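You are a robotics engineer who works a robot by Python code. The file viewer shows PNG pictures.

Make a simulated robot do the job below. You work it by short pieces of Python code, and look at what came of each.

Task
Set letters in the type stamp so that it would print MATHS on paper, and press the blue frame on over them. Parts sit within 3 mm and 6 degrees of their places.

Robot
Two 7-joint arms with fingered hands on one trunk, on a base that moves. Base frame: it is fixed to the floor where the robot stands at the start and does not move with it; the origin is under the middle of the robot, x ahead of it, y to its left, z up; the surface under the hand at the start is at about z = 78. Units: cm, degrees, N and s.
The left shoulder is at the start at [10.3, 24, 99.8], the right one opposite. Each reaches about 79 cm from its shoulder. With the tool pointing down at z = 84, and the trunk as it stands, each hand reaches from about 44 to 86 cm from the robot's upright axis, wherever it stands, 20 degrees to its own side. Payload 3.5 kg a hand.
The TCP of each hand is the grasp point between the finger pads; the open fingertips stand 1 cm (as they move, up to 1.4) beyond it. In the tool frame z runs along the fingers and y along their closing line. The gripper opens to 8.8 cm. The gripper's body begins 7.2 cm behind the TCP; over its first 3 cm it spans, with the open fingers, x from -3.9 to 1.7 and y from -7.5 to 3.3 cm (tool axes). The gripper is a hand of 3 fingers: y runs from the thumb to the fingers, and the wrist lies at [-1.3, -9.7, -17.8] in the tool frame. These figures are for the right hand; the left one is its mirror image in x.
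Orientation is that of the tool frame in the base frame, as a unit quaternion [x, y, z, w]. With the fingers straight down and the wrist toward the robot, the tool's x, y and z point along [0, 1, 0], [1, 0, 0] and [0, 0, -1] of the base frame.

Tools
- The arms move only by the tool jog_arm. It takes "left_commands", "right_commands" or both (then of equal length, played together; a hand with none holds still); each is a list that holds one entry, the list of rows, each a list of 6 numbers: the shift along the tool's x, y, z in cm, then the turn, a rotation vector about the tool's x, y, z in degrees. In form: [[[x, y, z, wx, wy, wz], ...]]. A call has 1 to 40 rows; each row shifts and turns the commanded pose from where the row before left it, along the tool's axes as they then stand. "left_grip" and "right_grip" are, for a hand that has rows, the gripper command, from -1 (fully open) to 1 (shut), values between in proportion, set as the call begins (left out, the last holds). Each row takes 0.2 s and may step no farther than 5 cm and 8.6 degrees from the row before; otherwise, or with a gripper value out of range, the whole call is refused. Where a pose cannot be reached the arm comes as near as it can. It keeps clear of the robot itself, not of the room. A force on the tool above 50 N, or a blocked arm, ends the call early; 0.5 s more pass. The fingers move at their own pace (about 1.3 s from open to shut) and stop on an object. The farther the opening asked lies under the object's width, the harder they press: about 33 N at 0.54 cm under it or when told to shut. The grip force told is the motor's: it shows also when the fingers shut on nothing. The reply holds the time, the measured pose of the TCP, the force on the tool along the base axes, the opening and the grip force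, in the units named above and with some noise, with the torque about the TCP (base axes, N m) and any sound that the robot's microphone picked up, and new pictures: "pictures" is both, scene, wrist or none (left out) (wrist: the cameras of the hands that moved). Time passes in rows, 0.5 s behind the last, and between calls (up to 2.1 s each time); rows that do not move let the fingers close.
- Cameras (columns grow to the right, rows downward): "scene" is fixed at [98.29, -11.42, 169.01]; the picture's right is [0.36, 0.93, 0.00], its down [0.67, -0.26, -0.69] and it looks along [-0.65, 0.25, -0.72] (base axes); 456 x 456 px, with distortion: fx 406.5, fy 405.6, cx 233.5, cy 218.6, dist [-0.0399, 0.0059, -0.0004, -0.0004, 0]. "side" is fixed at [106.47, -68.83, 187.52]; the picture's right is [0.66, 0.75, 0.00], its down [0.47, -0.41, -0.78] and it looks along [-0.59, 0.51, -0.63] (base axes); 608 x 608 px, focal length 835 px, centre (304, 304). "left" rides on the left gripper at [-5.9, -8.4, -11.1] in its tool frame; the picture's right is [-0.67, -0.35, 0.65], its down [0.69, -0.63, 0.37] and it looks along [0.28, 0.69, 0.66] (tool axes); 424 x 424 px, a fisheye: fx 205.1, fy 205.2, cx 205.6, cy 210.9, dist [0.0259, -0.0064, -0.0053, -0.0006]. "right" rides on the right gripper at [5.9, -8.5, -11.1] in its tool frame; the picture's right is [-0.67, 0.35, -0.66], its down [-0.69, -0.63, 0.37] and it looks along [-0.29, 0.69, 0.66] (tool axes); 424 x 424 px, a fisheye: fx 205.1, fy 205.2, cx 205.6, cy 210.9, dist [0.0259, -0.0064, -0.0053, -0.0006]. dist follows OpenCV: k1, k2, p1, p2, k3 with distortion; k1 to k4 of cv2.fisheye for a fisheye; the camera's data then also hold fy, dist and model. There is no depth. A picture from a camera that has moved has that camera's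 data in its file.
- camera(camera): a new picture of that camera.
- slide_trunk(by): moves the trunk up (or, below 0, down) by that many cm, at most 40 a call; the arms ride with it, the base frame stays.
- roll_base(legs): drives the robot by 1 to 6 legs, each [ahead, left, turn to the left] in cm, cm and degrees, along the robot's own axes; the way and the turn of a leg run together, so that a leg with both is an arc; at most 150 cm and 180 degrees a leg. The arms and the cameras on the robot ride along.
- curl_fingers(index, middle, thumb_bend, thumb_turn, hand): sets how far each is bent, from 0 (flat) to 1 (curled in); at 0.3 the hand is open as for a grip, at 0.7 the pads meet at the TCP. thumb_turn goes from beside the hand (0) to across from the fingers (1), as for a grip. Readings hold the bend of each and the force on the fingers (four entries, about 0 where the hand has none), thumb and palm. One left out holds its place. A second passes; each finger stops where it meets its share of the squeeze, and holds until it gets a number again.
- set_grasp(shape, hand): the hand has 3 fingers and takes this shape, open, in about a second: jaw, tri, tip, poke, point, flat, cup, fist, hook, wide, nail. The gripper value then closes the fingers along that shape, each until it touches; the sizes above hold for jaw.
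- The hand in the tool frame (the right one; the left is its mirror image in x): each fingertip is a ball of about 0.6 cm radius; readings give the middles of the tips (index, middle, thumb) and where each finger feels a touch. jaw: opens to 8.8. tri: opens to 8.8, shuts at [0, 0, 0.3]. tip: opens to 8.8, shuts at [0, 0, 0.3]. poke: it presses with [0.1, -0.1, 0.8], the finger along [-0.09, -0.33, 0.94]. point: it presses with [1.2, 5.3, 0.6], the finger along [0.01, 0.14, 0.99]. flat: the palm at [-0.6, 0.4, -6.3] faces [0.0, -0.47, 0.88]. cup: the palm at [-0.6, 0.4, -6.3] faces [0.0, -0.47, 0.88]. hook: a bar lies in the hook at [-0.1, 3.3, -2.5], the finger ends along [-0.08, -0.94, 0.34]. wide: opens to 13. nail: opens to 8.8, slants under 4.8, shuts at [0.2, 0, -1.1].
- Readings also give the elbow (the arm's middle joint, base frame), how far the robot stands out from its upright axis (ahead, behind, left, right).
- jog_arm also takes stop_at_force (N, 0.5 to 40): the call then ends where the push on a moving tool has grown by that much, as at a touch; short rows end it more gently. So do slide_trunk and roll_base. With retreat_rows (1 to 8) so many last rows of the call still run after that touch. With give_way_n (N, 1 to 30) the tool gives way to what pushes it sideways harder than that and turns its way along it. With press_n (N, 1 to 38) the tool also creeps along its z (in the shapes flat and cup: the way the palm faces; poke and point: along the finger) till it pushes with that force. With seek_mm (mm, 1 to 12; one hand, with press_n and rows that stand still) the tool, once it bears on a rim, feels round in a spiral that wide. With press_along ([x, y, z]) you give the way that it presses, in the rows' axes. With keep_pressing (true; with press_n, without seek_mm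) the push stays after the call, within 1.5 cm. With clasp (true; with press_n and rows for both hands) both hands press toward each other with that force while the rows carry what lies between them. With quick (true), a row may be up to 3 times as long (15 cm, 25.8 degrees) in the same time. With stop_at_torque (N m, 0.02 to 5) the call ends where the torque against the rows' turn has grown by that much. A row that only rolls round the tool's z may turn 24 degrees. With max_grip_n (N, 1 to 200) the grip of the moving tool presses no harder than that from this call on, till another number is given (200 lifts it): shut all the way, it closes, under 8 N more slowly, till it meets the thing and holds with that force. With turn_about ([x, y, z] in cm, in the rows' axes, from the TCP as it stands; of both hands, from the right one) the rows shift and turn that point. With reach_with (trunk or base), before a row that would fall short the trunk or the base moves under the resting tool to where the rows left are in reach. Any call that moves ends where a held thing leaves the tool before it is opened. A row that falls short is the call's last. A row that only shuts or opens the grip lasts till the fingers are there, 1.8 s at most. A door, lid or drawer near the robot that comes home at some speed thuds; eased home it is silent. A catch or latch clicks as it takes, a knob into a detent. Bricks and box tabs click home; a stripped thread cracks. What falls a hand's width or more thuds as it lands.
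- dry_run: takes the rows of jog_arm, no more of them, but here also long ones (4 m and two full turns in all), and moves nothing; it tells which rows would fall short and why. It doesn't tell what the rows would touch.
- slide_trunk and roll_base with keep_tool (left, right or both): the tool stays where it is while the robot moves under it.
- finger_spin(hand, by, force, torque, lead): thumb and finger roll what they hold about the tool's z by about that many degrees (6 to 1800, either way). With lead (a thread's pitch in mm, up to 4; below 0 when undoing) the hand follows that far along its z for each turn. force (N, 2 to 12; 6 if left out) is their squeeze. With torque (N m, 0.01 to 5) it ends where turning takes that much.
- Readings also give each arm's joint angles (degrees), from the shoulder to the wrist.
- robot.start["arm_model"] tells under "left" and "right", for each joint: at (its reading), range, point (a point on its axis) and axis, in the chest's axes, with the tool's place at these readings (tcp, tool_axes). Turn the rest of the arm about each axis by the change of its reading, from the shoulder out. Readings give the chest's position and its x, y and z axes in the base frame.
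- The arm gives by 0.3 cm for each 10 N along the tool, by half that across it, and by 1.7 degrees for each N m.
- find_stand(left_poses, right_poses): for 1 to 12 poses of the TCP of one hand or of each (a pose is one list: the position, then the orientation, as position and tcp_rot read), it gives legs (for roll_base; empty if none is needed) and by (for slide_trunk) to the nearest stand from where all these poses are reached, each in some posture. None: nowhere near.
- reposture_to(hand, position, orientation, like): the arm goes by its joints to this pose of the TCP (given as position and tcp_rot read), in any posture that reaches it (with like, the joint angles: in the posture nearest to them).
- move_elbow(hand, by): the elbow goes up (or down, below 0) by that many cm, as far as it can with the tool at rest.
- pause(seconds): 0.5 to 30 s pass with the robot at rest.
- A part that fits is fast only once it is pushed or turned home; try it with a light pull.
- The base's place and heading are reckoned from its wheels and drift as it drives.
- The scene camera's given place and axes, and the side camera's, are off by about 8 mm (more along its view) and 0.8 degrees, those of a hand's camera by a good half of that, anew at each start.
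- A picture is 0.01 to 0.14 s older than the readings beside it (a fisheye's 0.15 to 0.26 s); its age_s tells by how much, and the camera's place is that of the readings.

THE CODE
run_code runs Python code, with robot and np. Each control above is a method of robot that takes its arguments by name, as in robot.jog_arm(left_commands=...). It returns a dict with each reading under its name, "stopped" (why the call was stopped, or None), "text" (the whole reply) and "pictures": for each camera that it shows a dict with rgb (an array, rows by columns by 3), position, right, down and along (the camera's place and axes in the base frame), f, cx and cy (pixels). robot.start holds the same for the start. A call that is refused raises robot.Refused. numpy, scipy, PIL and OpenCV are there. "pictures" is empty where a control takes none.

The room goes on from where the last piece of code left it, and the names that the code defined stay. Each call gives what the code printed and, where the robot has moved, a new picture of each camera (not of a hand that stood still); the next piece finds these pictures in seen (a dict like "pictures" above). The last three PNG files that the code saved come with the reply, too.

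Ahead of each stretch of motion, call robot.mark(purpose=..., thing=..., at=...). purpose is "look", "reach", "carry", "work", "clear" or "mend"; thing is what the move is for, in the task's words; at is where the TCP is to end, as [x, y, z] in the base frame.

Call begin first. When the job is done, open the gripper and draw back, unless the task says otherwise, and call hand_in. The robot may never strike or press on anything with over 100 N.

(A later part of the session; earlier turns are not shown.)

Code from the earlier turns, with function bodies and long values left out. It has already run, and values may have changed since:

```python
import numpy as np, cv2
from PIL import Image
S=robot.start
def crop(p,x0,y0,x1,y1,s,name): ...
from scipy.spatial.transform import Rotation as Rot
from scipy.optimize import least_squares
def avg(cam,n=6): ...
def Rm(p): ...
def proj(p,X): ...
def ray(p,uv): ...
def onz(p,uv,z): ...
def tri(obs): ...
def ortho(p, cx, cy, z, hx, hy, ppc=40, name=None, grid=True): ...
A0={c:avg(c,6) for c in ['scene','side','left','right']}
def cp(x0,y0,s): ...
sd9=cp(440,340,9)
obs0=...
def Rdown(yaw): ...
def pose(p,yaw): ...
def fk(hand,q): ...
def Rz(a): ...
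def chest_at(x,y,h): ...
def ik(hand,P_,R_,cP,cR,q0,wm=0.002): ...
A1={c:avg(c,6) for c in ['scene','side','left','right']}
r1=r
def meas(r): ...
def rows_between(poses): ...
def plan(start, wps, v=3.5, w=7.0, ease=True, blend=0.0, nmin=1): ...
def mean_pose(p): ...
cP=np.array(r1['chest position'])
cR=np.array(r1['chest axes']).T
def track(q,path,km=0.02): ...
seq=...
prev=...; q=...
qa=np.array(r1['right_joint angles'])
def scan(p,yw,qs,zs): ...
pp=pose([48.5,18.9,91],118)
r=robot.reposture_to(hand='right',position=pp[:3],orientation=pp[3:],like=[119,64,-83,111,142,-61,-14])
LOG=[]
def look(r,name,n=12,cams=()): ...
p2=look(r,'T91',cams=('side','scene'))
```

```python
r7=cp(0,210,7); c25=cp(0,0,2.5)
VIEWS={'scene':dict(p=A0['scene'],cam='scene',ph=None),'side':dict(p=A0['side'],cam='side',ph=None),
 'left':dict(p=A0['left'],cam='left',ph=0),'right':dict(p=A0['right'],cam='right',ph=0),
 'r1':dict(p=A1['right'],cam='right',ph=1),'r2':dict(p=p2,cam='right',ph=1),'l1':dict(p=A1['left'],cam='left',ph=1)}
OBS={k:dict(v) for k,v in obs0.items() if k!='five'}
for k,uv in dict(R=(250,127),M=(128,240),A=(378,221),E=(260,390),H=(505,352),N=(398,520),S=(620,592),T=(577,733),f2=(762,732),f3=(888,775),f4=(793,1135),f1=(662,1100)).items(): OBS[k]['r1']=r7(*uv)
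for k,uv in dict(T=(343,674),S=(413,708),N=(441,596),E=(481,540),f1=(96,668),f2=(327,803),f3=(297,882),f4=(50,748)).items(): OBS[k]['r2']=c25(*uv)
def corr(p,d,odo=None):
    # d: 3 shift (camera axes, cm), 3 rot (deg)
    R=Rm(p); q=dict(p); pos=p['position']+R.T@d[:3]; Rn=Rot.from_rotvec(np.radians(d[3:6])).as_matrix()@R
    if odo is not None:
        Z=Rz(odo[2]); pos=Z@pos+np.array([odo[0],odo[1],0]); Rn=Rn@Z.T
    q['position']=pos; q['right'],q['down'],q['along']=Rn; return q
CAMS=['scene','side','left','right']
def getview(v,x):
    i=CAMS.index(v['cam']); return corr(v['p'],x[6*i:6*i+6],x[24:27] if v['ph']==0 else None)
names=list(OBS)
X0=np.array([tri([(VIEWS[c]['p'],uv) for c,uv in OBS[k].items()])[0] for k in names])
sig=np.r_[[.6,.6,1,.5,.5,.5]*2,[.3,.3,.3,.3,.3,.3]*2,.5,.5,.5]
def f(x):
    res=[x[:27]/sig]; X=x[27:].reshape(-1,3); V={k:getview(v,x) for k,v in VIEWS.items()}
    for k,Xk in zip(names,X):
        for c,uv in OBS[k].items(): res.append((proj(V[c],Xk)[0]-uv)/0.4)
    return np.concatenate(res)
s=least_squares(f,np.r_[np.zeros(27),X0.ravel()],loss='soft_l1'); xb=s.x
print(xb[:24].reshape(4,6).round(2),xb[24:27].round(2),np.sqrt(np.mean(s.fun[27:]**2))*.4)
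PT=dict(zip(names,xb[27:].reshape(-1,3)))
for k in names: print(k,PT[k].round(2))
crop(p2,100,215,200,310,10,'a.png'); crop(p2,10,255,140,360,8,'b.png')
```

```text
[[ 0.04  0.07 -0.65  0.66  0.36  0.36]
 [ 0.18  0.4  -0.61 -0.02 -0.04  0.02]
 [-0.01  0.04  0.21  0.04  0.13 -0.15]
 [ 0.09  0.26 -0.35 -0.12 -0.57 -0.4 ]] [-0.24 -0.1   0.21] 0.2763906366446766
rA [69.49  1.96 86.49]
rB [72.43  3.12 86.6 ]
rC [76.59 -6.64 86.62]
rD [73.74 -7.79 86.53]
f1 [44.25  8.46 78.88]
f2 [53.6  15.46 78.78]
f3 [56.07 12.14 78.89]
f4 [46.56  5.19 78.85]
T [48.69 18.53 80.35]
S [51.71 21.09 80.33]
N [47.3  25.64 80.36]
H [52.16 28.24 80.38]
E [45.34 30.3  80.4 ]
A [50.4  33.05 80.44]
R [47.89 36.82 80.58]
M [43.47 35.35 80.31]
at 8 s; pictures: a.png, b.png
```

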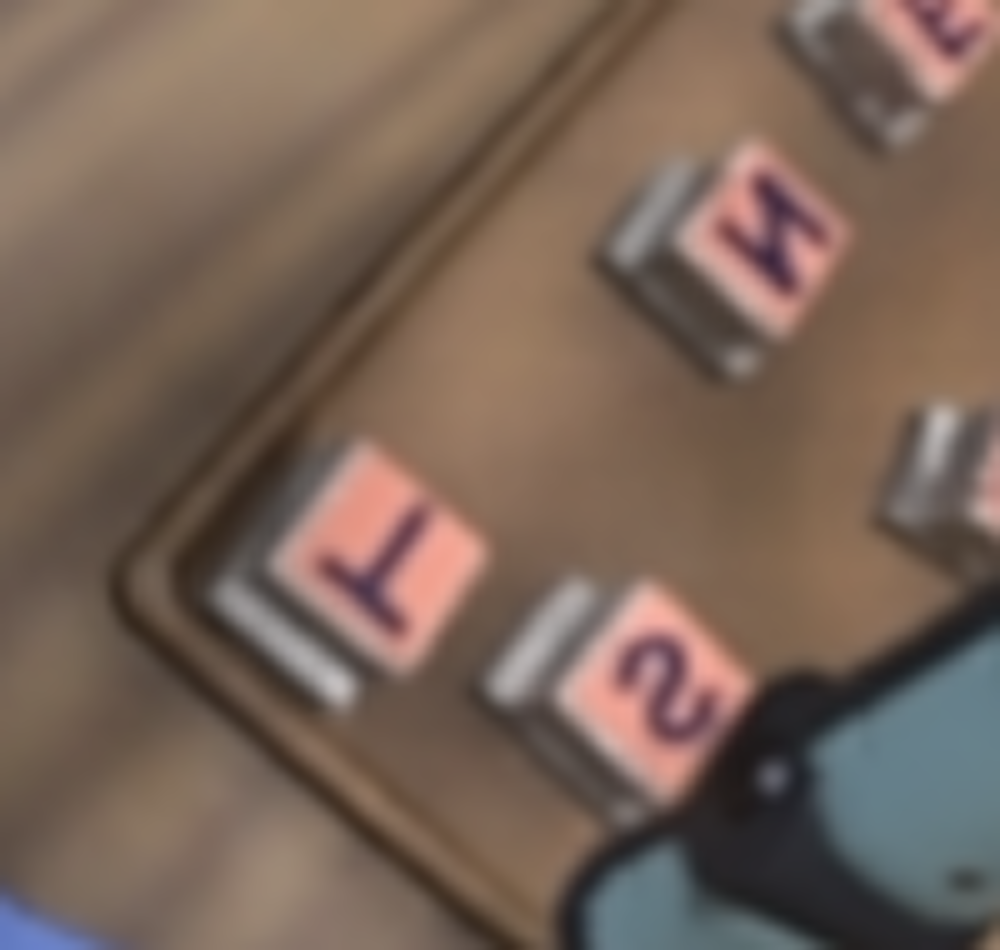

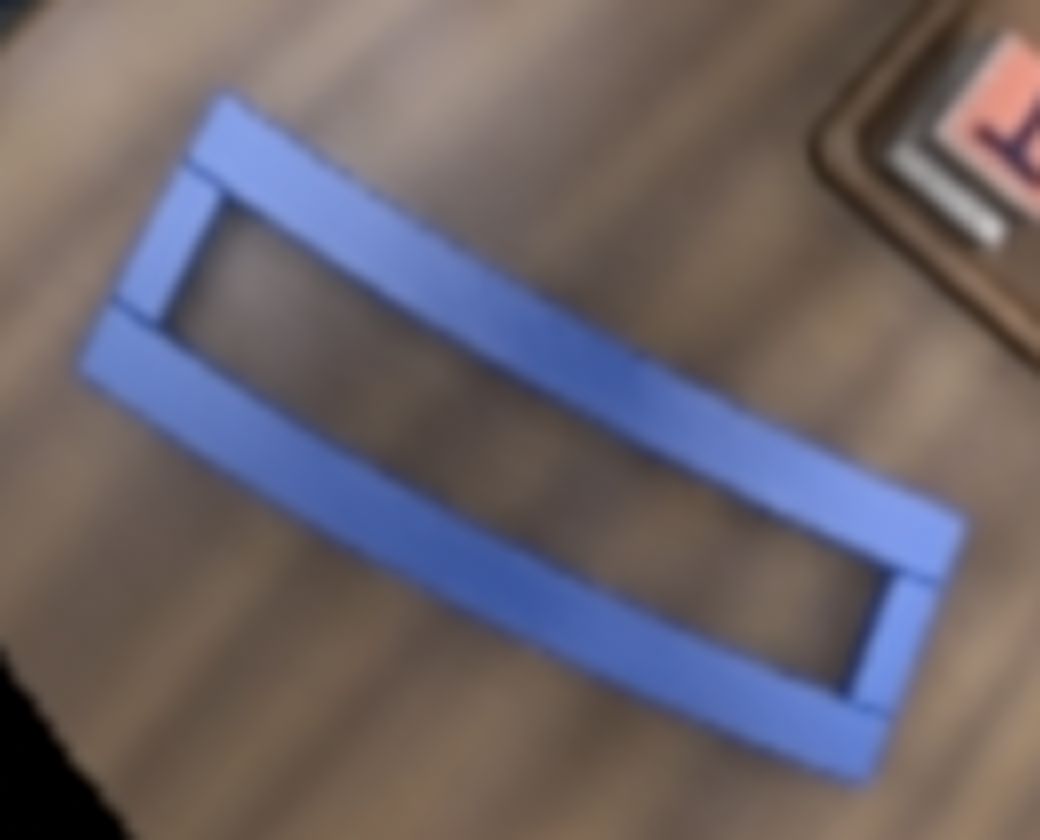

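```python
from scipy.ndimage import map_coordinates, gaussian_filter1d
def chan(im,kind):
    f=im.astype(float)
    if kind=='red': return f[...,0]
    if kind=='pink': return f[...,0]-0.5*(f[...,1]+f[...,2])
    if kind=='blue': return f[...,2]-f[...,0]
    if kind=='gray': return f.mean(2)
    if kind=='B': return f[...,2]
def rect(cx,cy,z,yaw,hu,hv):
    # u along yaw (letter up axis / frame long axis), v to its left ; CCW corners
    u=np.array([np.cos(np.radians(yaw)),np.sin(np.radians(yaw)),0]); v=np.array([-u[1],u[0],0]); c=np.array([cx,cy,z])
    return np.array([c+u*hu-v*hv,c+u*hu+v*hv,c-u*hu+v*hv,c-u*hu-v*hv])
def edge_pts(C,e,ts): return C[e][None]+(C[(e+1)%4]-C[e])[None]*np.array(ts)[:,None]
def find_edges(view,ch,C,e,ts,rng_=2.0,pol=1,minmag=6):
    # pol=1: brighter inside the quad
    X=edge_pts(C,e,ts); uv=proj(view,X); X2=edge_pts(C,e,np.array(ts)+1e-3); tg=proj(view,X2)-uv; tg/=np.linalg.norm(tg,axis=1)[:,None]
    nn=np.stack([-tg[:,1],tg[:,0]],1); cen=proj(view,X+0.01*(C.mean(0)-X))-uv
    nn*=np.sign((nn*cen).sum(1))[:,None]
    ss=np.arange(-rng_-1,rng_+1.001,0.1); out=[]
    for t,a,n_,g in zip(ts,uv,nn,tg):
        if not(3<a[0]<ch.shape[1]-3 and 3<a[1]<ch.shape[0]-3): continue
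        pr=np.mean([map_coordinates(ch,[a[1]+ss*n_[1]+k*g[1],a[0]+ss*n_[0]+k*g[0]],order=3,prefilter=False) for k in(-.5,0,.5)],0)
        gr=gaussian_filter1d(pr,3,order=1)*10*pol; m=(np.abs(ss)<=rng_); i=np.argmax(np.where(m,gr,-1e9))
        if gr[i]<minmag or abs(ss[i])>rng_-0.15: continue
        d=0.1*0.5*(gr[i-1]-gr[i+1])/(gr[i-1]-2*gr[i]+gr[i+1]-1e-12)
        out.append((t,a+(ss[i]+d)*n_,n_))
    return out
from scipy.ndimage import spline_filter
_chc={}
def getch(p,kind):
    k=(id(p['rgb']),kind)
    if k not in _chc: _chc[k]=(spline_filter(chan(p['rgb'],kind),3),p['rgb'])
    return _chc[k][0]
def overlay(view,quads,box,s,name=None,pts=(),circles=()):
    x0,y0,x1,y1=[int(v) for v in box]; x0=max(x0,0);y0=max(y0,0)
    im=cv2.resize(view['rgb'][y0:y1,x0:x1],None,fx=s,fy=s,interpolation=cv2.INTER_CUBIC)
    T=lambda uv:((np.array(uv)-[x0,y0]+.5)*s-.5)
    cols=[(0,255,0),(255,255,0),(0,255,255),(255,0,255)]
    for j,C in enumerate(quads):
        col=cols[0]
        if isinstance(C,tuple): C,col=C[0],cols[C[1]]
        n=len(C)
        for e in range(n if n>2 else 1):
            X=C[e][None]+(C[(e+1)%n]-C[e])[None]*np.linspace(0,1,12)[:,None]
            cv2.polylines(im,[np.round(T(proj(view,X))*16).astype(np.int32)],False,col,1,cv2.LINE_AA,4)
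    for uv in pts: cv2.circle(im,tuple(np.round(T(uv)).astype(int).tolist()),2,(255,0,0),-1)
    for c,rad in circles:
        d=c-view['position']; d/=np.linalg.norm(d); a=np.cross(d,[0,0,1.]); a/=np.linalg.norm(a); b=np.cross(d,a); th=np.linspace(0,2*np.pi,40)
        cv2.polylines(im,[np.round(T(proj(view,c+rad*(np.cos(th)[:,None]*a+np.sin(th)[:,None]*b)))*16).astype(np.int32)],False,(255,255,0),1,cv2.LINE_AA,4)
    if name: Image.fromarray(im).save(name)
    return im
# nominal mount from the pictures
Mrot=np.mean([Rm(p)@Rdown(yw) for p,yw in [(A0['right'],-0.03),(A1['right'],22.93),(p2,117.95)]],0); print(Mrot)
for p,r_ in [(A0['right'],S),(A1['right'],r1),(p2,r)]:
    P_,R_=meas(r_); print(R_.T@(p['position']-P_))
V2=getview(VIEWS['r2'],xb); P_,R_=np.array([48.5,18.9,91]),Rdown(118)
tips=[P_+R_@np.array(t) for t in r['right_fingertips']]
a=overlay(V2,[rect(*PT['T'],118,1,.95),rect(*PT['S'],15,1,.95)],(100,170,270,340),6,'a.png',circles=[(t,.6) for t in tips])
print(p2['position'],P_+R_@np.array([5.9,-8.5,-11.1]))
```

```text
[[-0.66850883  0.35038646 -0.6559912 ]
 [-0.68621071 -0.6306708   0.36244162]
 [-0.2867214   0.69244445  0.66204736]]
[  5.90530408  -8.27530408 -10.80996421]
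[  5.89622541  -8.4611377  -11.2324207 ]
[  5.75992009  -8.47593522 -11.01790102]
[ 47.25   8.72 102.05] [ 47.28111749   8.62506324 102.1       ]
at 8 s; pictures: a.png
```

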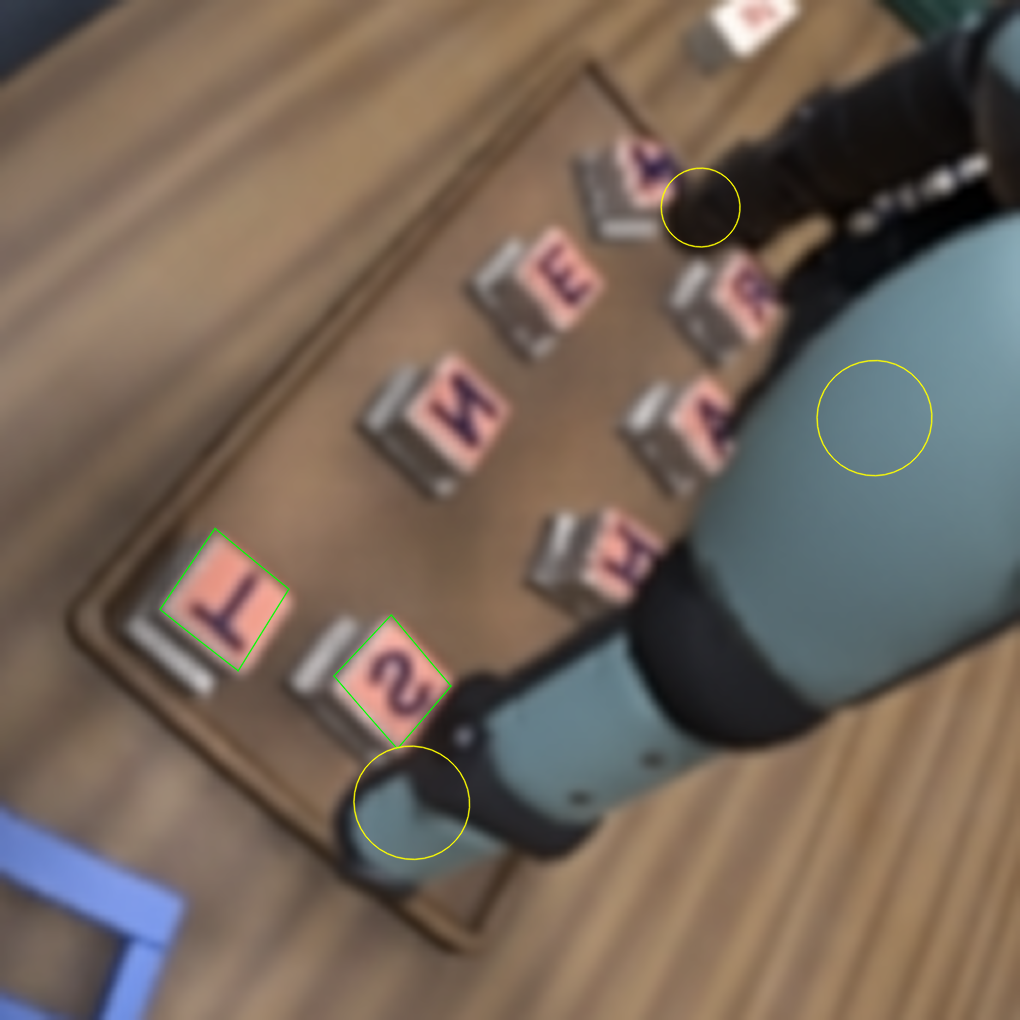

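```python
G=dict(lz=80.35,lu=1.0,lv=.97,fx=50.1,fy=10.3,fz=78.85,fyaw=36.5,fL=5.85,fW=2.07,fl=5.1,fw=1.1)
for k,yw in dict(T=118,S=15,N=24,H=33,E=18,A=16,R=18,M=-13).items():
    G[k+'x'],G[k+'y']=PT[k][:2]; G[k+'a']=yw
for i,c in enumerate(CAMS):
    for j in range(6): G[f'{c}{j}']=xb[6*i+j]
for j in range(3): G[f'odo{j}']=xb[24+j]
PRI={f'{c}{j}':(0,sig[6*i+j]) for i,c in enumerate(CAMS) for j in range(6)}
PRI.update({f'odo{j}':(0,.5) for j in range(3)})
def addview(name,p,items,cam='right',ph=1):
    VIEWS[name]=dict(p=p,cam=cam,ph=ph,items=items)
    if cam=='right' and ph==1:
        for j in range(6): G.setdefault(f'{name}_{j}',0.); PRI[f'{name}_{j}']=(0,.04 if j<3 else .06)
def gv(name,g=None):
    g=g or G; v=VIEWS[name]; d=np.array([g[f"{v['cam']}{j}"]+g.get(f'{name}_{j}',0) for j in range(6)])
    return corr(v['p'],d,[g[f'odo{j}'] for j in range(3)] if v['ph']==0 else None)
def cal(p): return corr(p,np.array([G[f'right{j}'] for j in range(6)]))
def shape(o,g):
    if o=='Fo': return rect(g['fx'],g['fy'],g['fz'],g['fyaw'],g['fL'],g['fW']),'blue',1
    if o=='Fi': return rect(g['fx'],g['fy'],g['fz'],g['fyaw'],g['fl'],g['fw']),'blue',-1
    if o in 'TSNHEARM': return rect(g[o+'x'],g[o+'y'],g['lz'],g[o+'a'],g['lu'],g['lv']),'pink',1
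    return EXTRA[o](g)
EXTRA={}
def tsfor(o,e): return np.linspace(.1,.9,12) if (o[0]=='F' or o[0]=='g') and e%2==1 else np.linspace(.25,.75,4)
def measure_all(rng_):
    M=[]
    for name,v in VIEWS.items():
        view=gv(name)
        for o,es in v.get('items',{}).items():
            C,kind,pol=shape(o,G)
            for e in es:
                if o in('Fo','Fi'):
                    # only edges with no side wall of the frame showing behind them
                    mid=(C[e]+C[(e+1)%4])/2; out=(mid-C.mean(0))*pol; d=view['position']-mid
                    if out@d/np.linalg.norm(out)/abs(d[2])>0.03: continue
                f_=find_edges(view,getch(v['p'],kind),C,e,tsfor(o,e),rng_,pol,4)
                if f_: M.append((name,o,e,np.array([a[0] for a in f_]),np.array([a[1] for a in f_]),np.array([a[2] for a in f_])))
    return M
PTS=[]  # (view, key, uv, sigma)
def solve(M,free=None,verbose=True):
    keys=free or list(G)
    def f(x):
        g=dict(G); g.update(zip(keys,x)); V={n:gv(n,g) for n in VIEWS}; Cs={}
        res=[np.array([(g[k]-m)/s_ for k,(m,s_) in PRI.items()])]
        for name,o,e,ts,uv,nn in M:
            if o not in Cs: Cs[o]=shape(o,g)[0]
            res.append(((proj(V[name],edge_pts(Cs[o],e,ts))-uv)*nn).sum(1)/(0.12*np.sqrt(len(ts))))
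        for name,k,uv,s_ in PTS: res.append((proj(V[name],k(g))[0]-uv)/s_)
        return np.concatenate(res)
    s=least_squares(f,np.array([G[k] for k in keys],float),loss='soft_l1',max_nfev=25); G.update(zip(keys,s.x))
    cov=np.linalg.pinv(s.jac.T@s.jac); SD=dict(zip(keys,np.sqrt(np.diag(cov))))
    if verbose:
        V={n:gv(n) for n in VIEWS}
        for n in VIEWS:
            e_=[((proj(V[n],edge_pts(shape(o,G)[0],e,ts))-uv)*nn).sum(1) for name,o,e,ts,uv,nn in M if name==n]
            if e_: e_=np.concatenate(e_); print(n,len(e_),'rms',np.sqrt(np.mean(e_**2)).round(2),end='; ')
        print()
    return SD
al=[0,1,2,3]
allL={k:al for k in 'TSNHEARM'}; Fr={'Fo':al,'Fi':al}
addview('scene',A0['scene'],{**allL,**Fr},'scene',None); addview('side',A0['side'],{**allL,**Fr},'side',None)
addview('left',A0['left'],{**allL,**Fr},'left',0); addview('right',A0['right'],{'T':al,'S':al,**Fr},'right',0)
addview('r1',A1['right'],{**allL,**Fr}); addview('r2',p2,{'T':al,'S':[1,2,3],'N':al,'E':al,**Fr}); addview('l1',A1['left'],allL,'left',1)
import time; t0=time.time()
for rg in [2.0,1.5,1.5]:
    M=measure_all(rg); SD=solve(M)
print(time.time()-t0)
def show(keys): print({k:(round(float(G[k]),2),round(float(SD.get(k,0)),2)) for k in keys})
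show([k for k in G if '_' not in k])
overlay(gv('r2'),[shape(o,G)[0] for o in ['T','S','N','E','Fo','Fi']],(10,200,210,360),6,'a.png',pts=[u for m in M if m[0]=='r2' for u in m[4]]);
```

```text
scene 142 rms 0.46; side 148 rms 0.55; left 150 rms 0.26; right 69 rms 0.26; r1 156 rms 0.23; r2 86 rms 0.29; l1 120 rms 0.43; 
scene 138 rms 0.35; side 146 rms 0.52; left 148 rms 0.24; right 67 rms 0.25; r1 158 rms 0.25; r2 102 rms 0.33; l1 119 rms 0.36; 
scene 138 rms 0.34; side 143 rms 0.48; left 148 rms 0.24; right 67 rms 0.24; r1 158 rms 0.25; r2 102 rms 0.34; l1 119 rms 0.36; 
58.449212074279785
{'lz': (80.51, 0.31), 'lu': (0.97, 0.0), 'lv': (1.0, 0.01), 'fx': (50.08, 0.06), 'fy': (10.44, 0.06), 'fz': (78.81, 0.32), 'fyaw': (36.85, 0.24), 'fL': (5.86, 0.02), 'fW': (2.15, 0.01), 'fl': (5.03, 0.02), 'fw': (0.98, 0.01), 'Tx': (48.76, 0.06), 'Ty': (18.61, 0.06), 'Ta': (116.05, 1.38), 'Sx': (51.63, 0.06), 'Sy': (21.1, 0.06), 'Sa': (20.41, 1.11), 'Nx': (47.27, 0.07), 'Ny': (25.6, 0.07), 'Na': (24.66, 1.3), 'Hx': (52.11, 0.07), 'Hy': (28.16, 0.07), 'Ha': (35.02, 1.45), 'Ex': (45.29, 0.08), 'Ey': (30.16, 0.08), 'Ea': (19.41, 1.22), 'Ax': (50.3, 0.08), 'Ay': (32.93, 0.08), 'Aa': (18.04, 1.38), 'Rx': (47.72, 0.09), 'Ry': (36.76, 0.09), 'Ra': (18.55, 1.38), 'Mx': (43.48, 0.09), 'My': (35.24, 0.09), 'Ma': (-11.9, 1.52), 'scene0': (0.15, 0.42), 'scene1': (-0.14, 0.49), 'scene2': (0.48, 0.34), 'scene3': (0.89, 0.27), 'scene4': (0.37, 0.23), 'scene5': (0.48, 0.2), 'side0': (1.4, 0.6), 'side1': (-0.77, 0.49), 'side2': (-0.41, 0.51), 'side3': (0.41, 0.18), 'side4': (0.39, 0.24), 'side5': (-0.03, 0.2), 'left0': (-0.07, 0.21), 'left1': (-0.1, 0.2), 'left2': (0.92, 0.28), 'left3': (0.07, 0.21), 'left4': (-0.61, 0.21), 'left5': (-0.23, 0.17), 'right0': (0.23, 0.2), 'right1': (0.2, 0.13), 'right2':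 (0.09, 0.2), 'right3': (0.0, 0.17), 'right4': (0.08, 0.15), 'right5': (-0.23, 0.18), 'odo0': (-0.06, 0.1), 'odo1': (-0.24, 0.13), 'odo2': (0.49, 0.11)}
at 8 s; pictures: a.png
```

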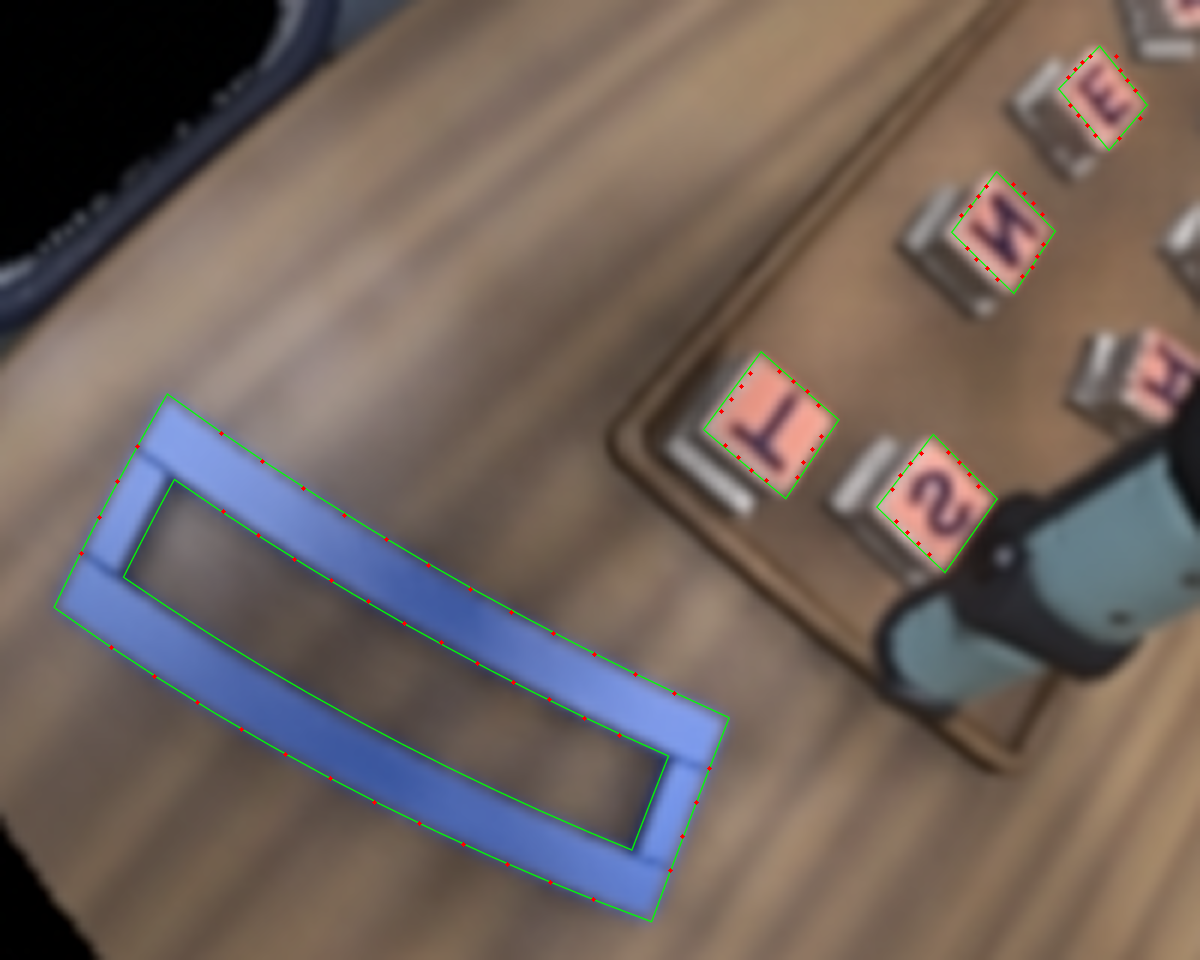

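```python
CMD=[np.array([48.5,18.9,91.]),Rdown(118)]
def go(wps,grip=None,v=3.5,w=7.0,blend=0.0,hold=0,ease=True,nmin=1,quiet=False,**kw):
    global CMD
    wps=[(np.array(p,float),Rdown(y) if np.isscalar(y) else y) for p,y in wps]
    path=plan(CMD,wps,v,w,ease,blend,nmin); rows=rows_between(path)+[[0.]*6]*hold
    a=dict(right_commands=[rows],**kw)
    if grip is not None: a['right_grip']=float(grip)
    r=robot.jog_arm(**a)
    if r['stopped'] or 'press_n' in kw: CMD=[meas(r)[0],path[-1][1]]
    else: CMD=list(path[-1])
    if not quiet: rep(r)
    return r
def yawof(R): return np.degrees(np.arctan2(R[1,1],R[0,1]))
def rep(r):
    P_,R_=meas(r)
    print('t',r['t'],'stopped',r['stopped'],'pos',P_,'cmd',np.round(CMD[0],2),'yaw',round(yawof(R_),1),'z',R_[:,2].round(3),'F',r['right_force'],'w',r['right_grip_width'],'gf',r['right_grasp_force'])
    print('   tips',r['right_fingertips'],'ff',r['right_finger forces'],'q',r['right_joint angles'],'el',r['right_elbow'])
    known=('t:','left_','right_position','right_tcp','right_force','right_wrist','right_grip','right_grasp','right_shape','right_bend','right_finger f','right_fingertips','right_joint','right_elbow','trunk','robot x','stands','chest')
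    for l in r['text'].split('\n'):
        if not l.startswith(known): print('   >>',l)
def gw(w): return 1-2*w/8.8
robot.mark(purpose="reach",thing="letter T",at=[48.76,18.61,80.1])
r=go([([48.76,18.61,83.2],116)],grip=gw(3.3),v=2.0)
p3=look(r,'T83')
def tcp_of(p):
    R_=Rm(p).T@MR; return p['position']-R_@MT,R_
u,s_,vt=np.linalg.svd(Mrot); MR=u@vt; MT=np.array([5.87,-8.43,-11.07])
print(tcp_of(p3)[0], CMD[1].T@(p3['position']-CMD[0]))
P_,R_=CMD; tips=[P_+R_@np.array(t) for t in r['right_fingertips']]
overlay(cal(p3),[shape(o,G)[0] for o in 'TSNE'],(120,180,260,320),7,'a.png',circles=[(t,.6) for t in tips[::2]]);
```

```text
t 9.7 stopped None pos [48.72 18.47 83.28] cmd [48.76 18.61 83.2 ] yaw 116.1 z [-0.003 -0.003 -1.   ] F [-0.5, -0.4, 0.1] w 2.97 gf 0.1
   tips [[0.05, 1.68, 0.33], [-0.69, -0.32, -3.98], [0.1, -2.06, 0.18]] ff [0.0, 0.0, 0.0, 0.0, 0.0, 0.0] q [109.0, 63.6, -85.2, 115.8, 126.2, -51.4, -12.6] el [54.89, -18.13, 106.47]
   >> right joints allow a turn about the tool's z of: [170.0, -70.0]
[48.80549933 18.39924864 83.24851981] [  5.87151975  -8.68507661 -11.11      ]
at 10 s; pictures: scene, right, side, a.png
```

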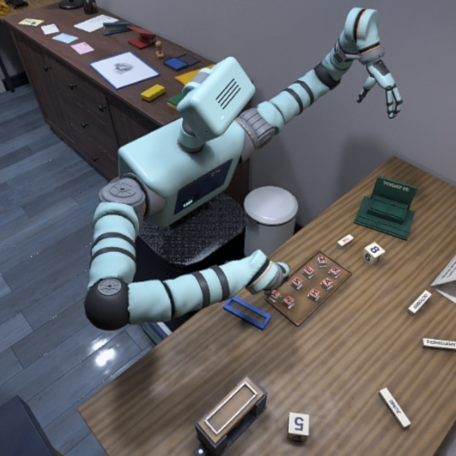

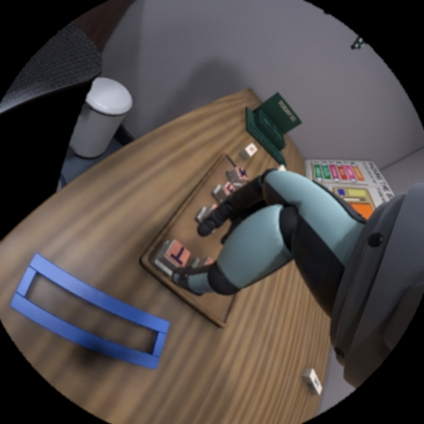

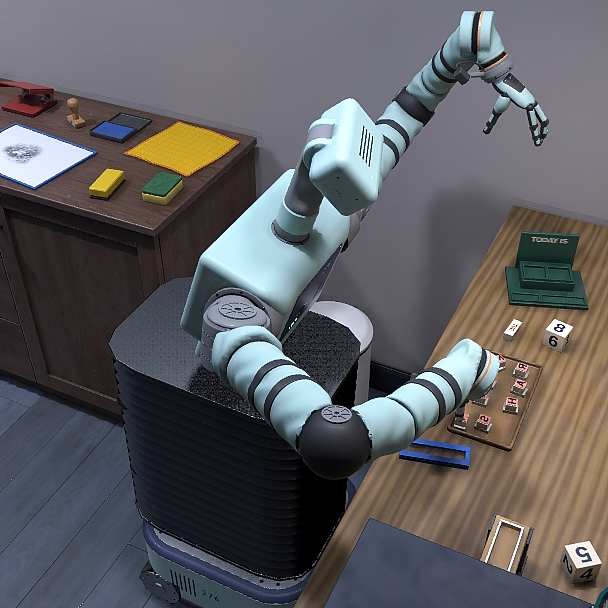

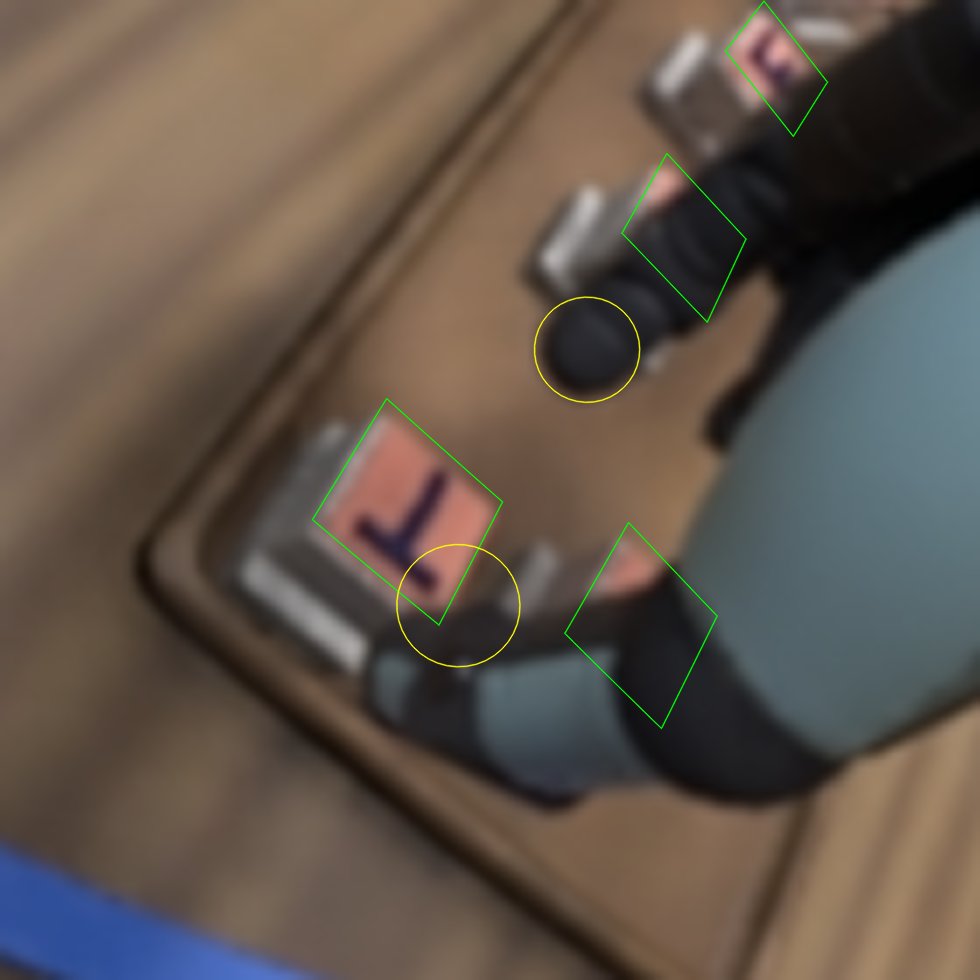

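```python
p3=look(r,'T83',n=24)
crop(p3,135,225,205,295,15,'a.png')
crop(p3,0,245,180,375,6,'b.png')
crop(p3['others'].get('side',seen['side']),440,385,500,445,16,'c.png')
```

```text
at 10 s; pictures: a.png, b.png, c.png
```

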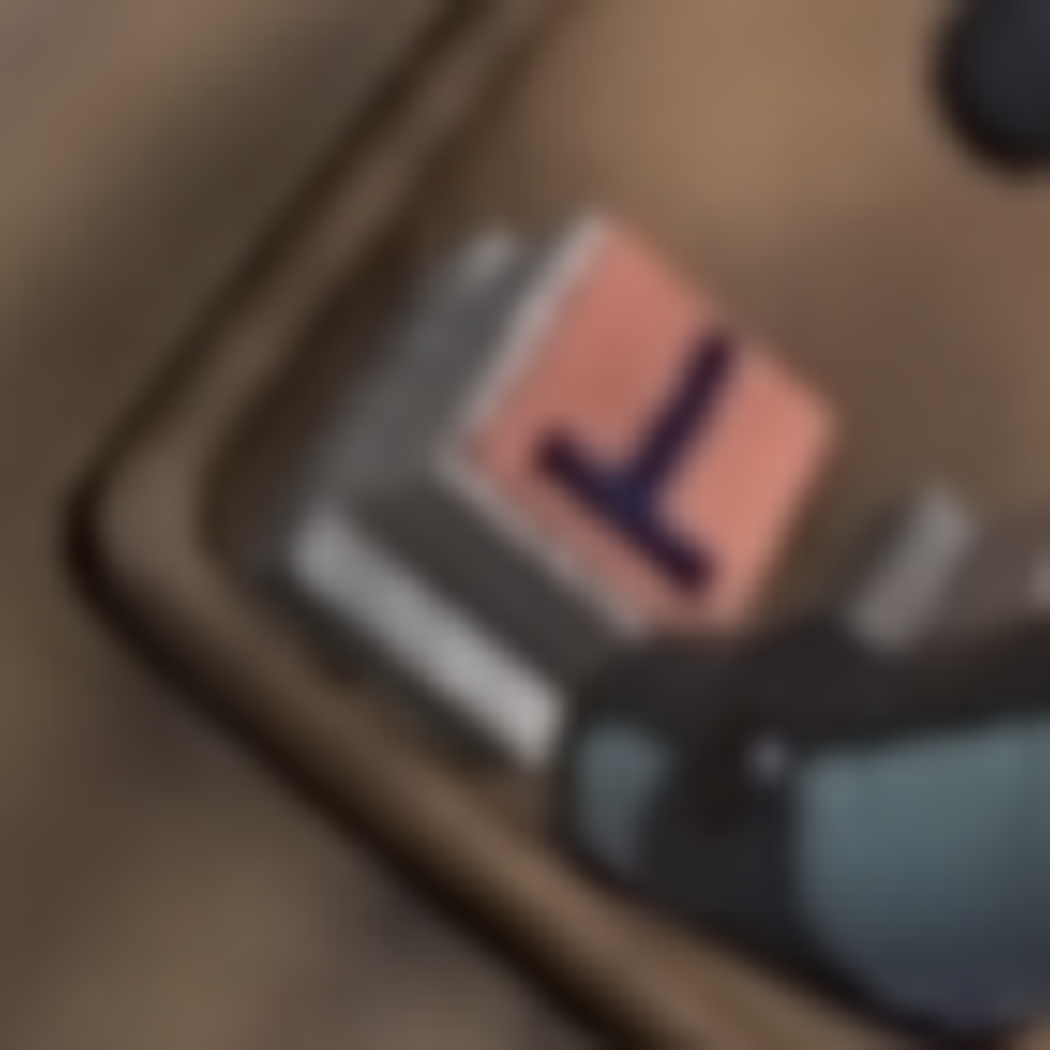

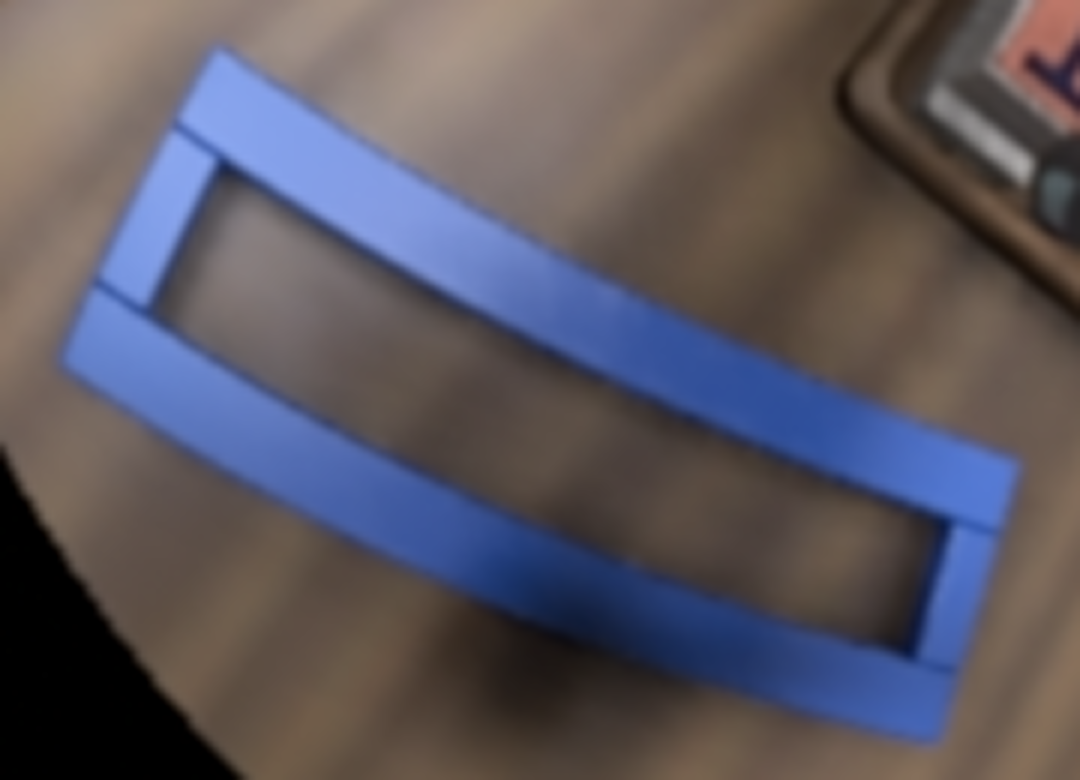

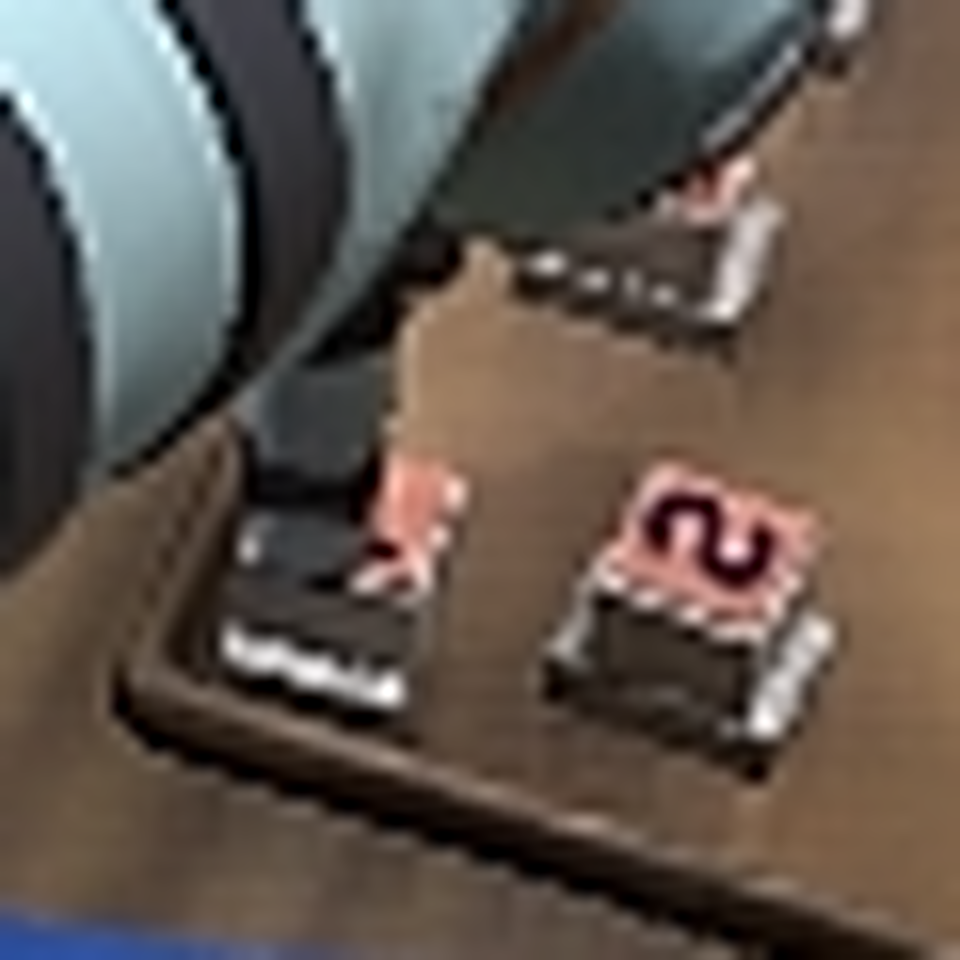

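```python
addview('r3',p3,{'T':[0,3],**Fr})
c15=cp(135,225,15); c10=cp(100,215,10)
G.update(ftz=78.9,fu=1.35,fv=1.0,bz=80.3,bu=.97,bv=.97,fbz=78.5,lu=.9,lv=.9)
def foot(o,i,z='ftz'): return lambda g: rect(g[o+'x'],g[o+'y'],g[z],g[o+'a'],g['fu'],g['fv'])[i]
def body(o,i): return lambda g: rect(g[o+'x'],g[o+'y'],g['bz'],g[o+'a'],g['bu'],g['bv'])[i]
def pad(o,i): return lambda g: rect(g[o+'x'],g[o+'y'],g['lz'],g[o+'a'],g['lu'],g['lv'])[i]
# corners: 0 (+u,-v) 1 (+u,+v) 2 (-u,+v) 3 (-u,-v)
PTS[:]=[('r3',foot('T',2),c15(287,560),.4),('r3',foot('T',3),c15(532,770),.5),('r3',foot('T',1),c15(495,230),.5),('r3',foot('T',2,'fbz'),c15(245,575),1),
 ('r3',body('T',2),c15(437,468),.3),('r3',body('T',1),c15(590,208),.3),('r3',pad('T',0),c15(843,420),.3),('r3',pad('T',2),c15(462,447),.3),('r3',pad('T',1),c15(610,210),.3),
 ('r2',foot('T',2),c10(207,602),.4),('r2',foot('T',3),c10(345,716),.4),('r2',foot('S',3),c10(484,692),.4),('r2',foot('S',2),c10(578,574),.4),
 ('r2',foot('N',3),c10(605,258),.5),('r2',foot('N',2),c10(678,157),.5),('r2',foot('N',0),c10(738,378),.5),
 ('r2',body('T',2),c10(266,570),.3),('r2',body('T',3),c10(402,678),.3),('r2',body('T',1),c10(355,438),.3),('r2',body('S',3),c10(552,688),.3),('r2',body('N',3),c10(673,238),.3),('r2',body('N',0),c10(780,342),.3),
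 ('side',foot('T',2),sd9(122,772),.6),('side',foot('T',3),sd9(226,806),.6),('side',foot('S',3),sd9(307,772),.6),('side',foot('S',0),sd9(437,818),.6),('side',foot('S',1),sd9(468,762),.6),
 ('side',foot('H',3),sd9(566,625),.6),('side',foot('H',0),sd9(700,650),.6),('side',foot('S',0,'fbz'),sd9(436,840),.7),('side',foot('S',3,'fbz'),sd9(305,795),.7),('side',foot('H',0,'fbz'),sd9(696,672),.7)]
# low weight on far, blurred views for sizes: keep them only for the frame and letter centres
t0=time.time()
for rg in [2.5,1.5]:
    M=measure_all(rg); SD=solve(M)
show([k for k in G if '_' not in k]); print(time.time()-t0)
def letter_quads(x,y,a,dz=0):
    return [(rect(x,y,G['lz']+dz,a,G['lu'],G['lv']),0),(rect(x,y,G['bz']+dz,a,G['bu'],G['bv']),1),(rect(x,y,G['ftz']+dz,a,G['fu'],G['fv']),2),(rect(x,y,G['fbz']+dz,a,G['fu'],G['fv']),3)]
overlay(gv('r3'),letter_quads(G['Tx'],G['Ty'],G['Ta']),(135,225,205,295),15,'a.png');
overlay(gv('r2'),sum([letter_quads(G[o+'x'],G[o+'y'],G[o+'a']) for o in 'TSN'],[]),(110,215,190,305),12,'b.png');
```

```text
scene 143 rms 0.61; side 151 rms 0.61; left 151 rms 0.38; right 68 rms 0.26; r1 157 rms 0.31; r2 101 rms 0.31; l1 124 rms 0.6; r3 39 rms 0.16; 
scene 137 rms 0.36; side 146 rms 0.51; left 148 rms 0.25; right 67 rms 0.25; r1 158 rms 0.24; r2 102 rms 0.33; l1 119 rms 0.37; r3 39 rms 0.19; 
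{'lz': (80.47, 0.29), 'lu': (0.97, 0.0), 'lv': (1.0, 0.01), 'fx': (50.13, 0.06), 'fy': (10.43, 0.06), 'fz': (78.79, 0.3), 'fyaw': (36.85, 0.22), 'fL': (5.87, 0.02), 'fW': (2.15, 0.01), 'fl': (5.03, 0.02), 'fw': (0.99, 0.01), 'Tx': (48.79, 0.06), 'Ty': (18.61, 0.06), 'Ta': (116.03, 0.55), 'Sx': (51.67, 0.06), 'Sy': (21.1, 0.06), 'Sa': (20.08, 0.93), 'Nx': (47.3, 0.07), 'Ny': (25.59, 0.06), 'Na': (24.6, 0.94), 'Hx': (52.15, 0.07), 'Hy': (28.17, 0.06), 'Ha': (35.02, 1.31), 'Ex': (45.31, 0.08), 'Ey': (30.17, 0.07), 'Ea': (19.62, 1.24), 'Ax': (50.33, 0.08), 'Ay': (32.95, 0.07), 'Aa': (17.99, 1.4), 'Rx': (47.75, 0.09), 'Ry': (36.77, 0.08), 'Ra': (18.47, 1.4), 'Mx': (43.5, 0.09), 'My': (35.25, 0.08), 'Ma': (-12.07, 1.56), 'scene0': (-0.05, 0.41), 'scene1': (0.03, 0.48), 'scene2': (0.28, 0.32), 'scene3': (0.8, 0.27), 'scene4': (0.27, 0.23), 'scene5': (0.55, 0.2), 'side0': (1.37, 0.58), 'side1': (-0.68, 0.48), 'side2': (-0.53, 0.46), 'side3': (0.4, 0.18), 'side4': (0.39, 0.23), 'side5': (0.02, 0.19), 'left0': (-0.08, 0.2), 'left1': (-0.05, 0.18), 'left2': (0.92, 0.28), 'left3': (0.07, 0.21), 'left4': (-0.6, 0.2), 'left5': (-0.18, 0.17), 'right0': (0.22, 0.19), 'right1': (0.16, 0.13), 'right2': (0.08, 0.2), 'right3': (-0.02, 0.17), 'right4': (0.04, 0.15), 'right5': (-0.17, 0.17), 'odo0': (-0.03, 0.1), 'odo1': (-0.27, 0.12), 'odo2': (0.51, 0.1), 'ftz': (78.92, 0.3), 'fu': (1.29, 0.02), 'fv': (1.0, 0.02), 'bz': (80.31, 0.29), 'bu': (0.98, 0.02), 'bv': (0.99, 0.02), 'fbz': (78.39, 0.31)}
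34.51440072059631
at 10 s; pictures: a.png, b.png
```

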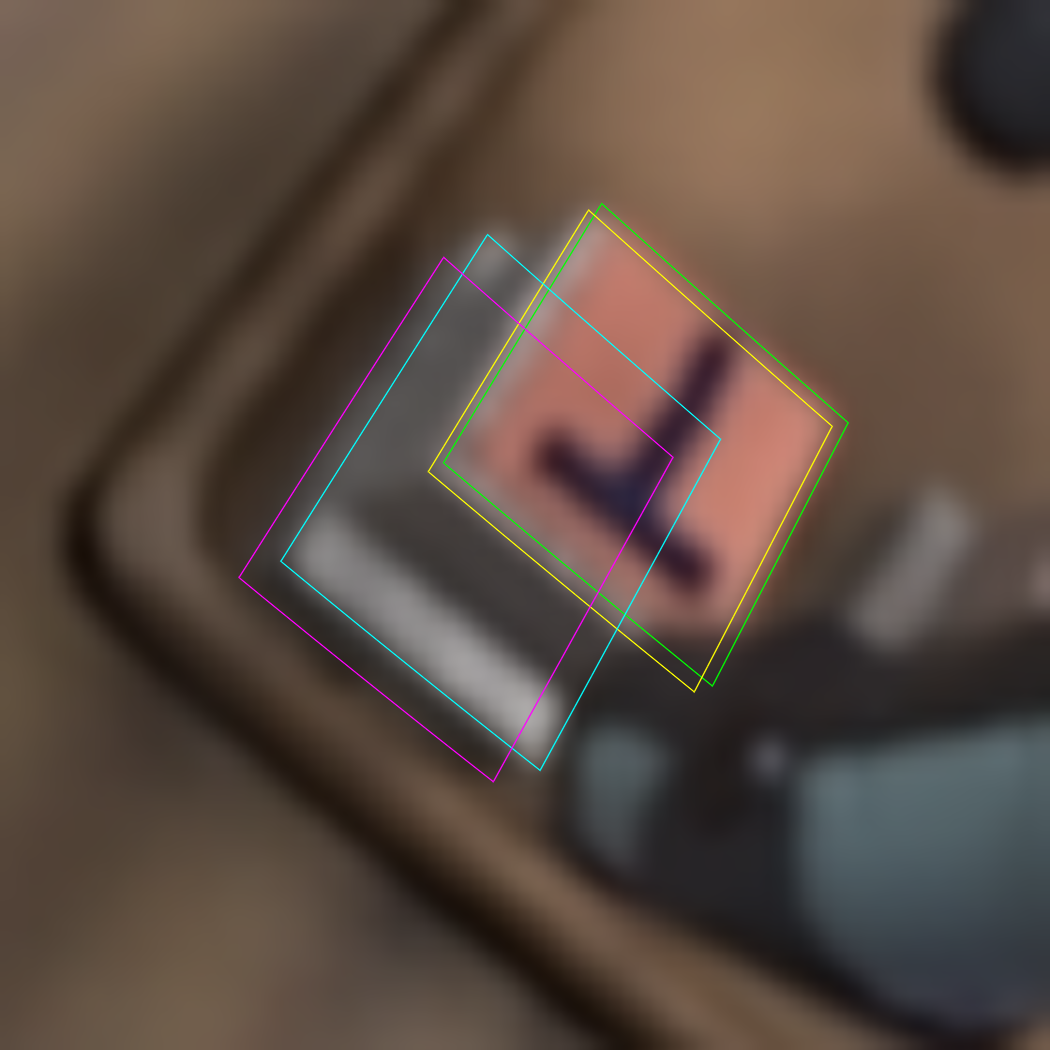

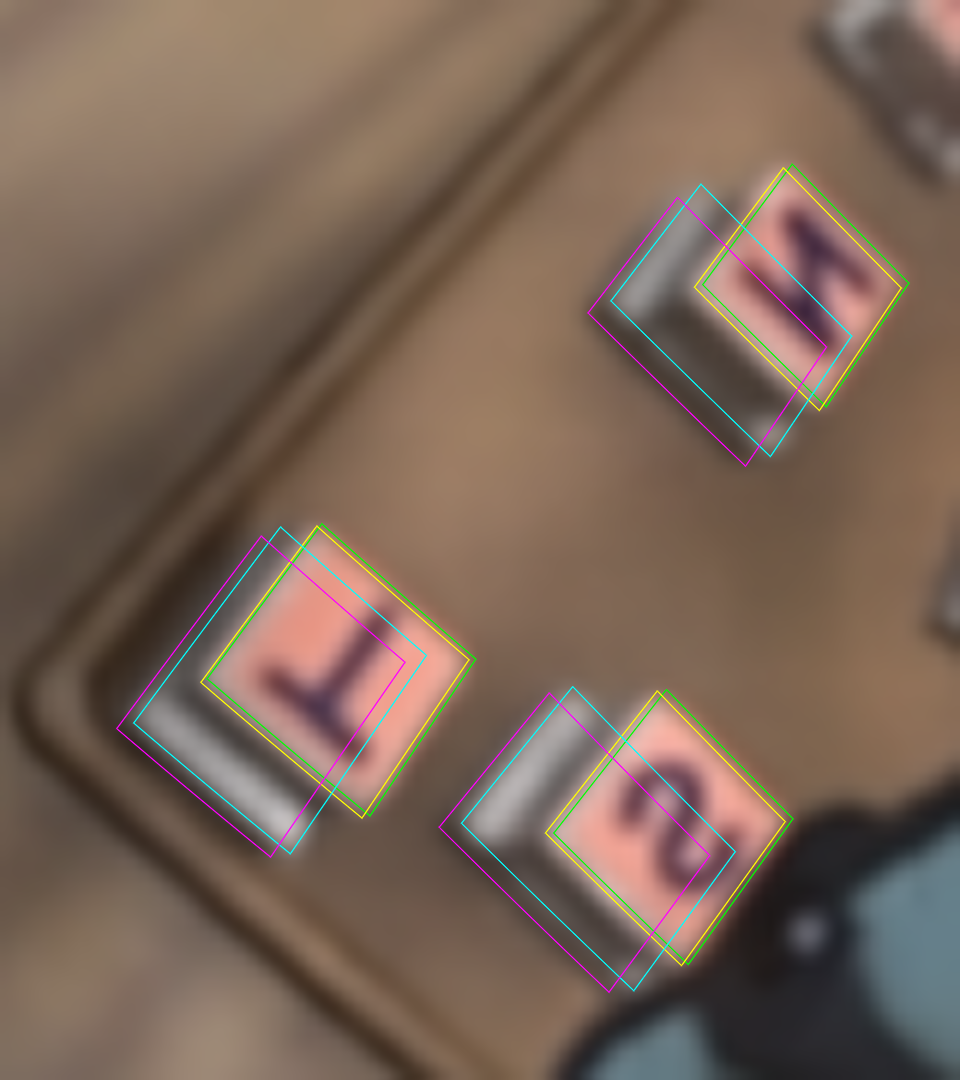

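```python
MT=np.array([5.9,-8.5,-11.1])
P_,R_=tcp_of(p3); print(P_,yawof(R_),R_[:,2])
tips=[P_+R_@np.array(t) for t in r['right_fingertips']]
im=overlay(cal(p3),[],(150,200,240,310),9,'a.png',circles=[(t,.6) for t in tips[::2]]);
g=(np.clip(im/255.,0,1)**0.55*255).astype(np.uint8); Image.fromarray(g).save('a.png')
P2,R2=tcp_of(p2); tips2=[P2+R2@np.array(t) for t in p2['reading']['right_fingertips']]
im=overlay(cal(p2),[],(140,180,260,330),7,'b.png',circles=[(t,.6) for t in tips2[::2]]);
g=(np.clip(im/255.,0,1)**0.55*255).astype(np.uint8); Image.fromarray(g).save('b.png')
print(r['right_bend'])
```

```text
[48.80165809 18.47537645 83.21869029] 115.93269400702053 [-0.0069353   0.00189947 -0.99997415]
[0.6, 0.93, 0.56, 1.0]
at 10 s; pictures: a.png, b.png
```

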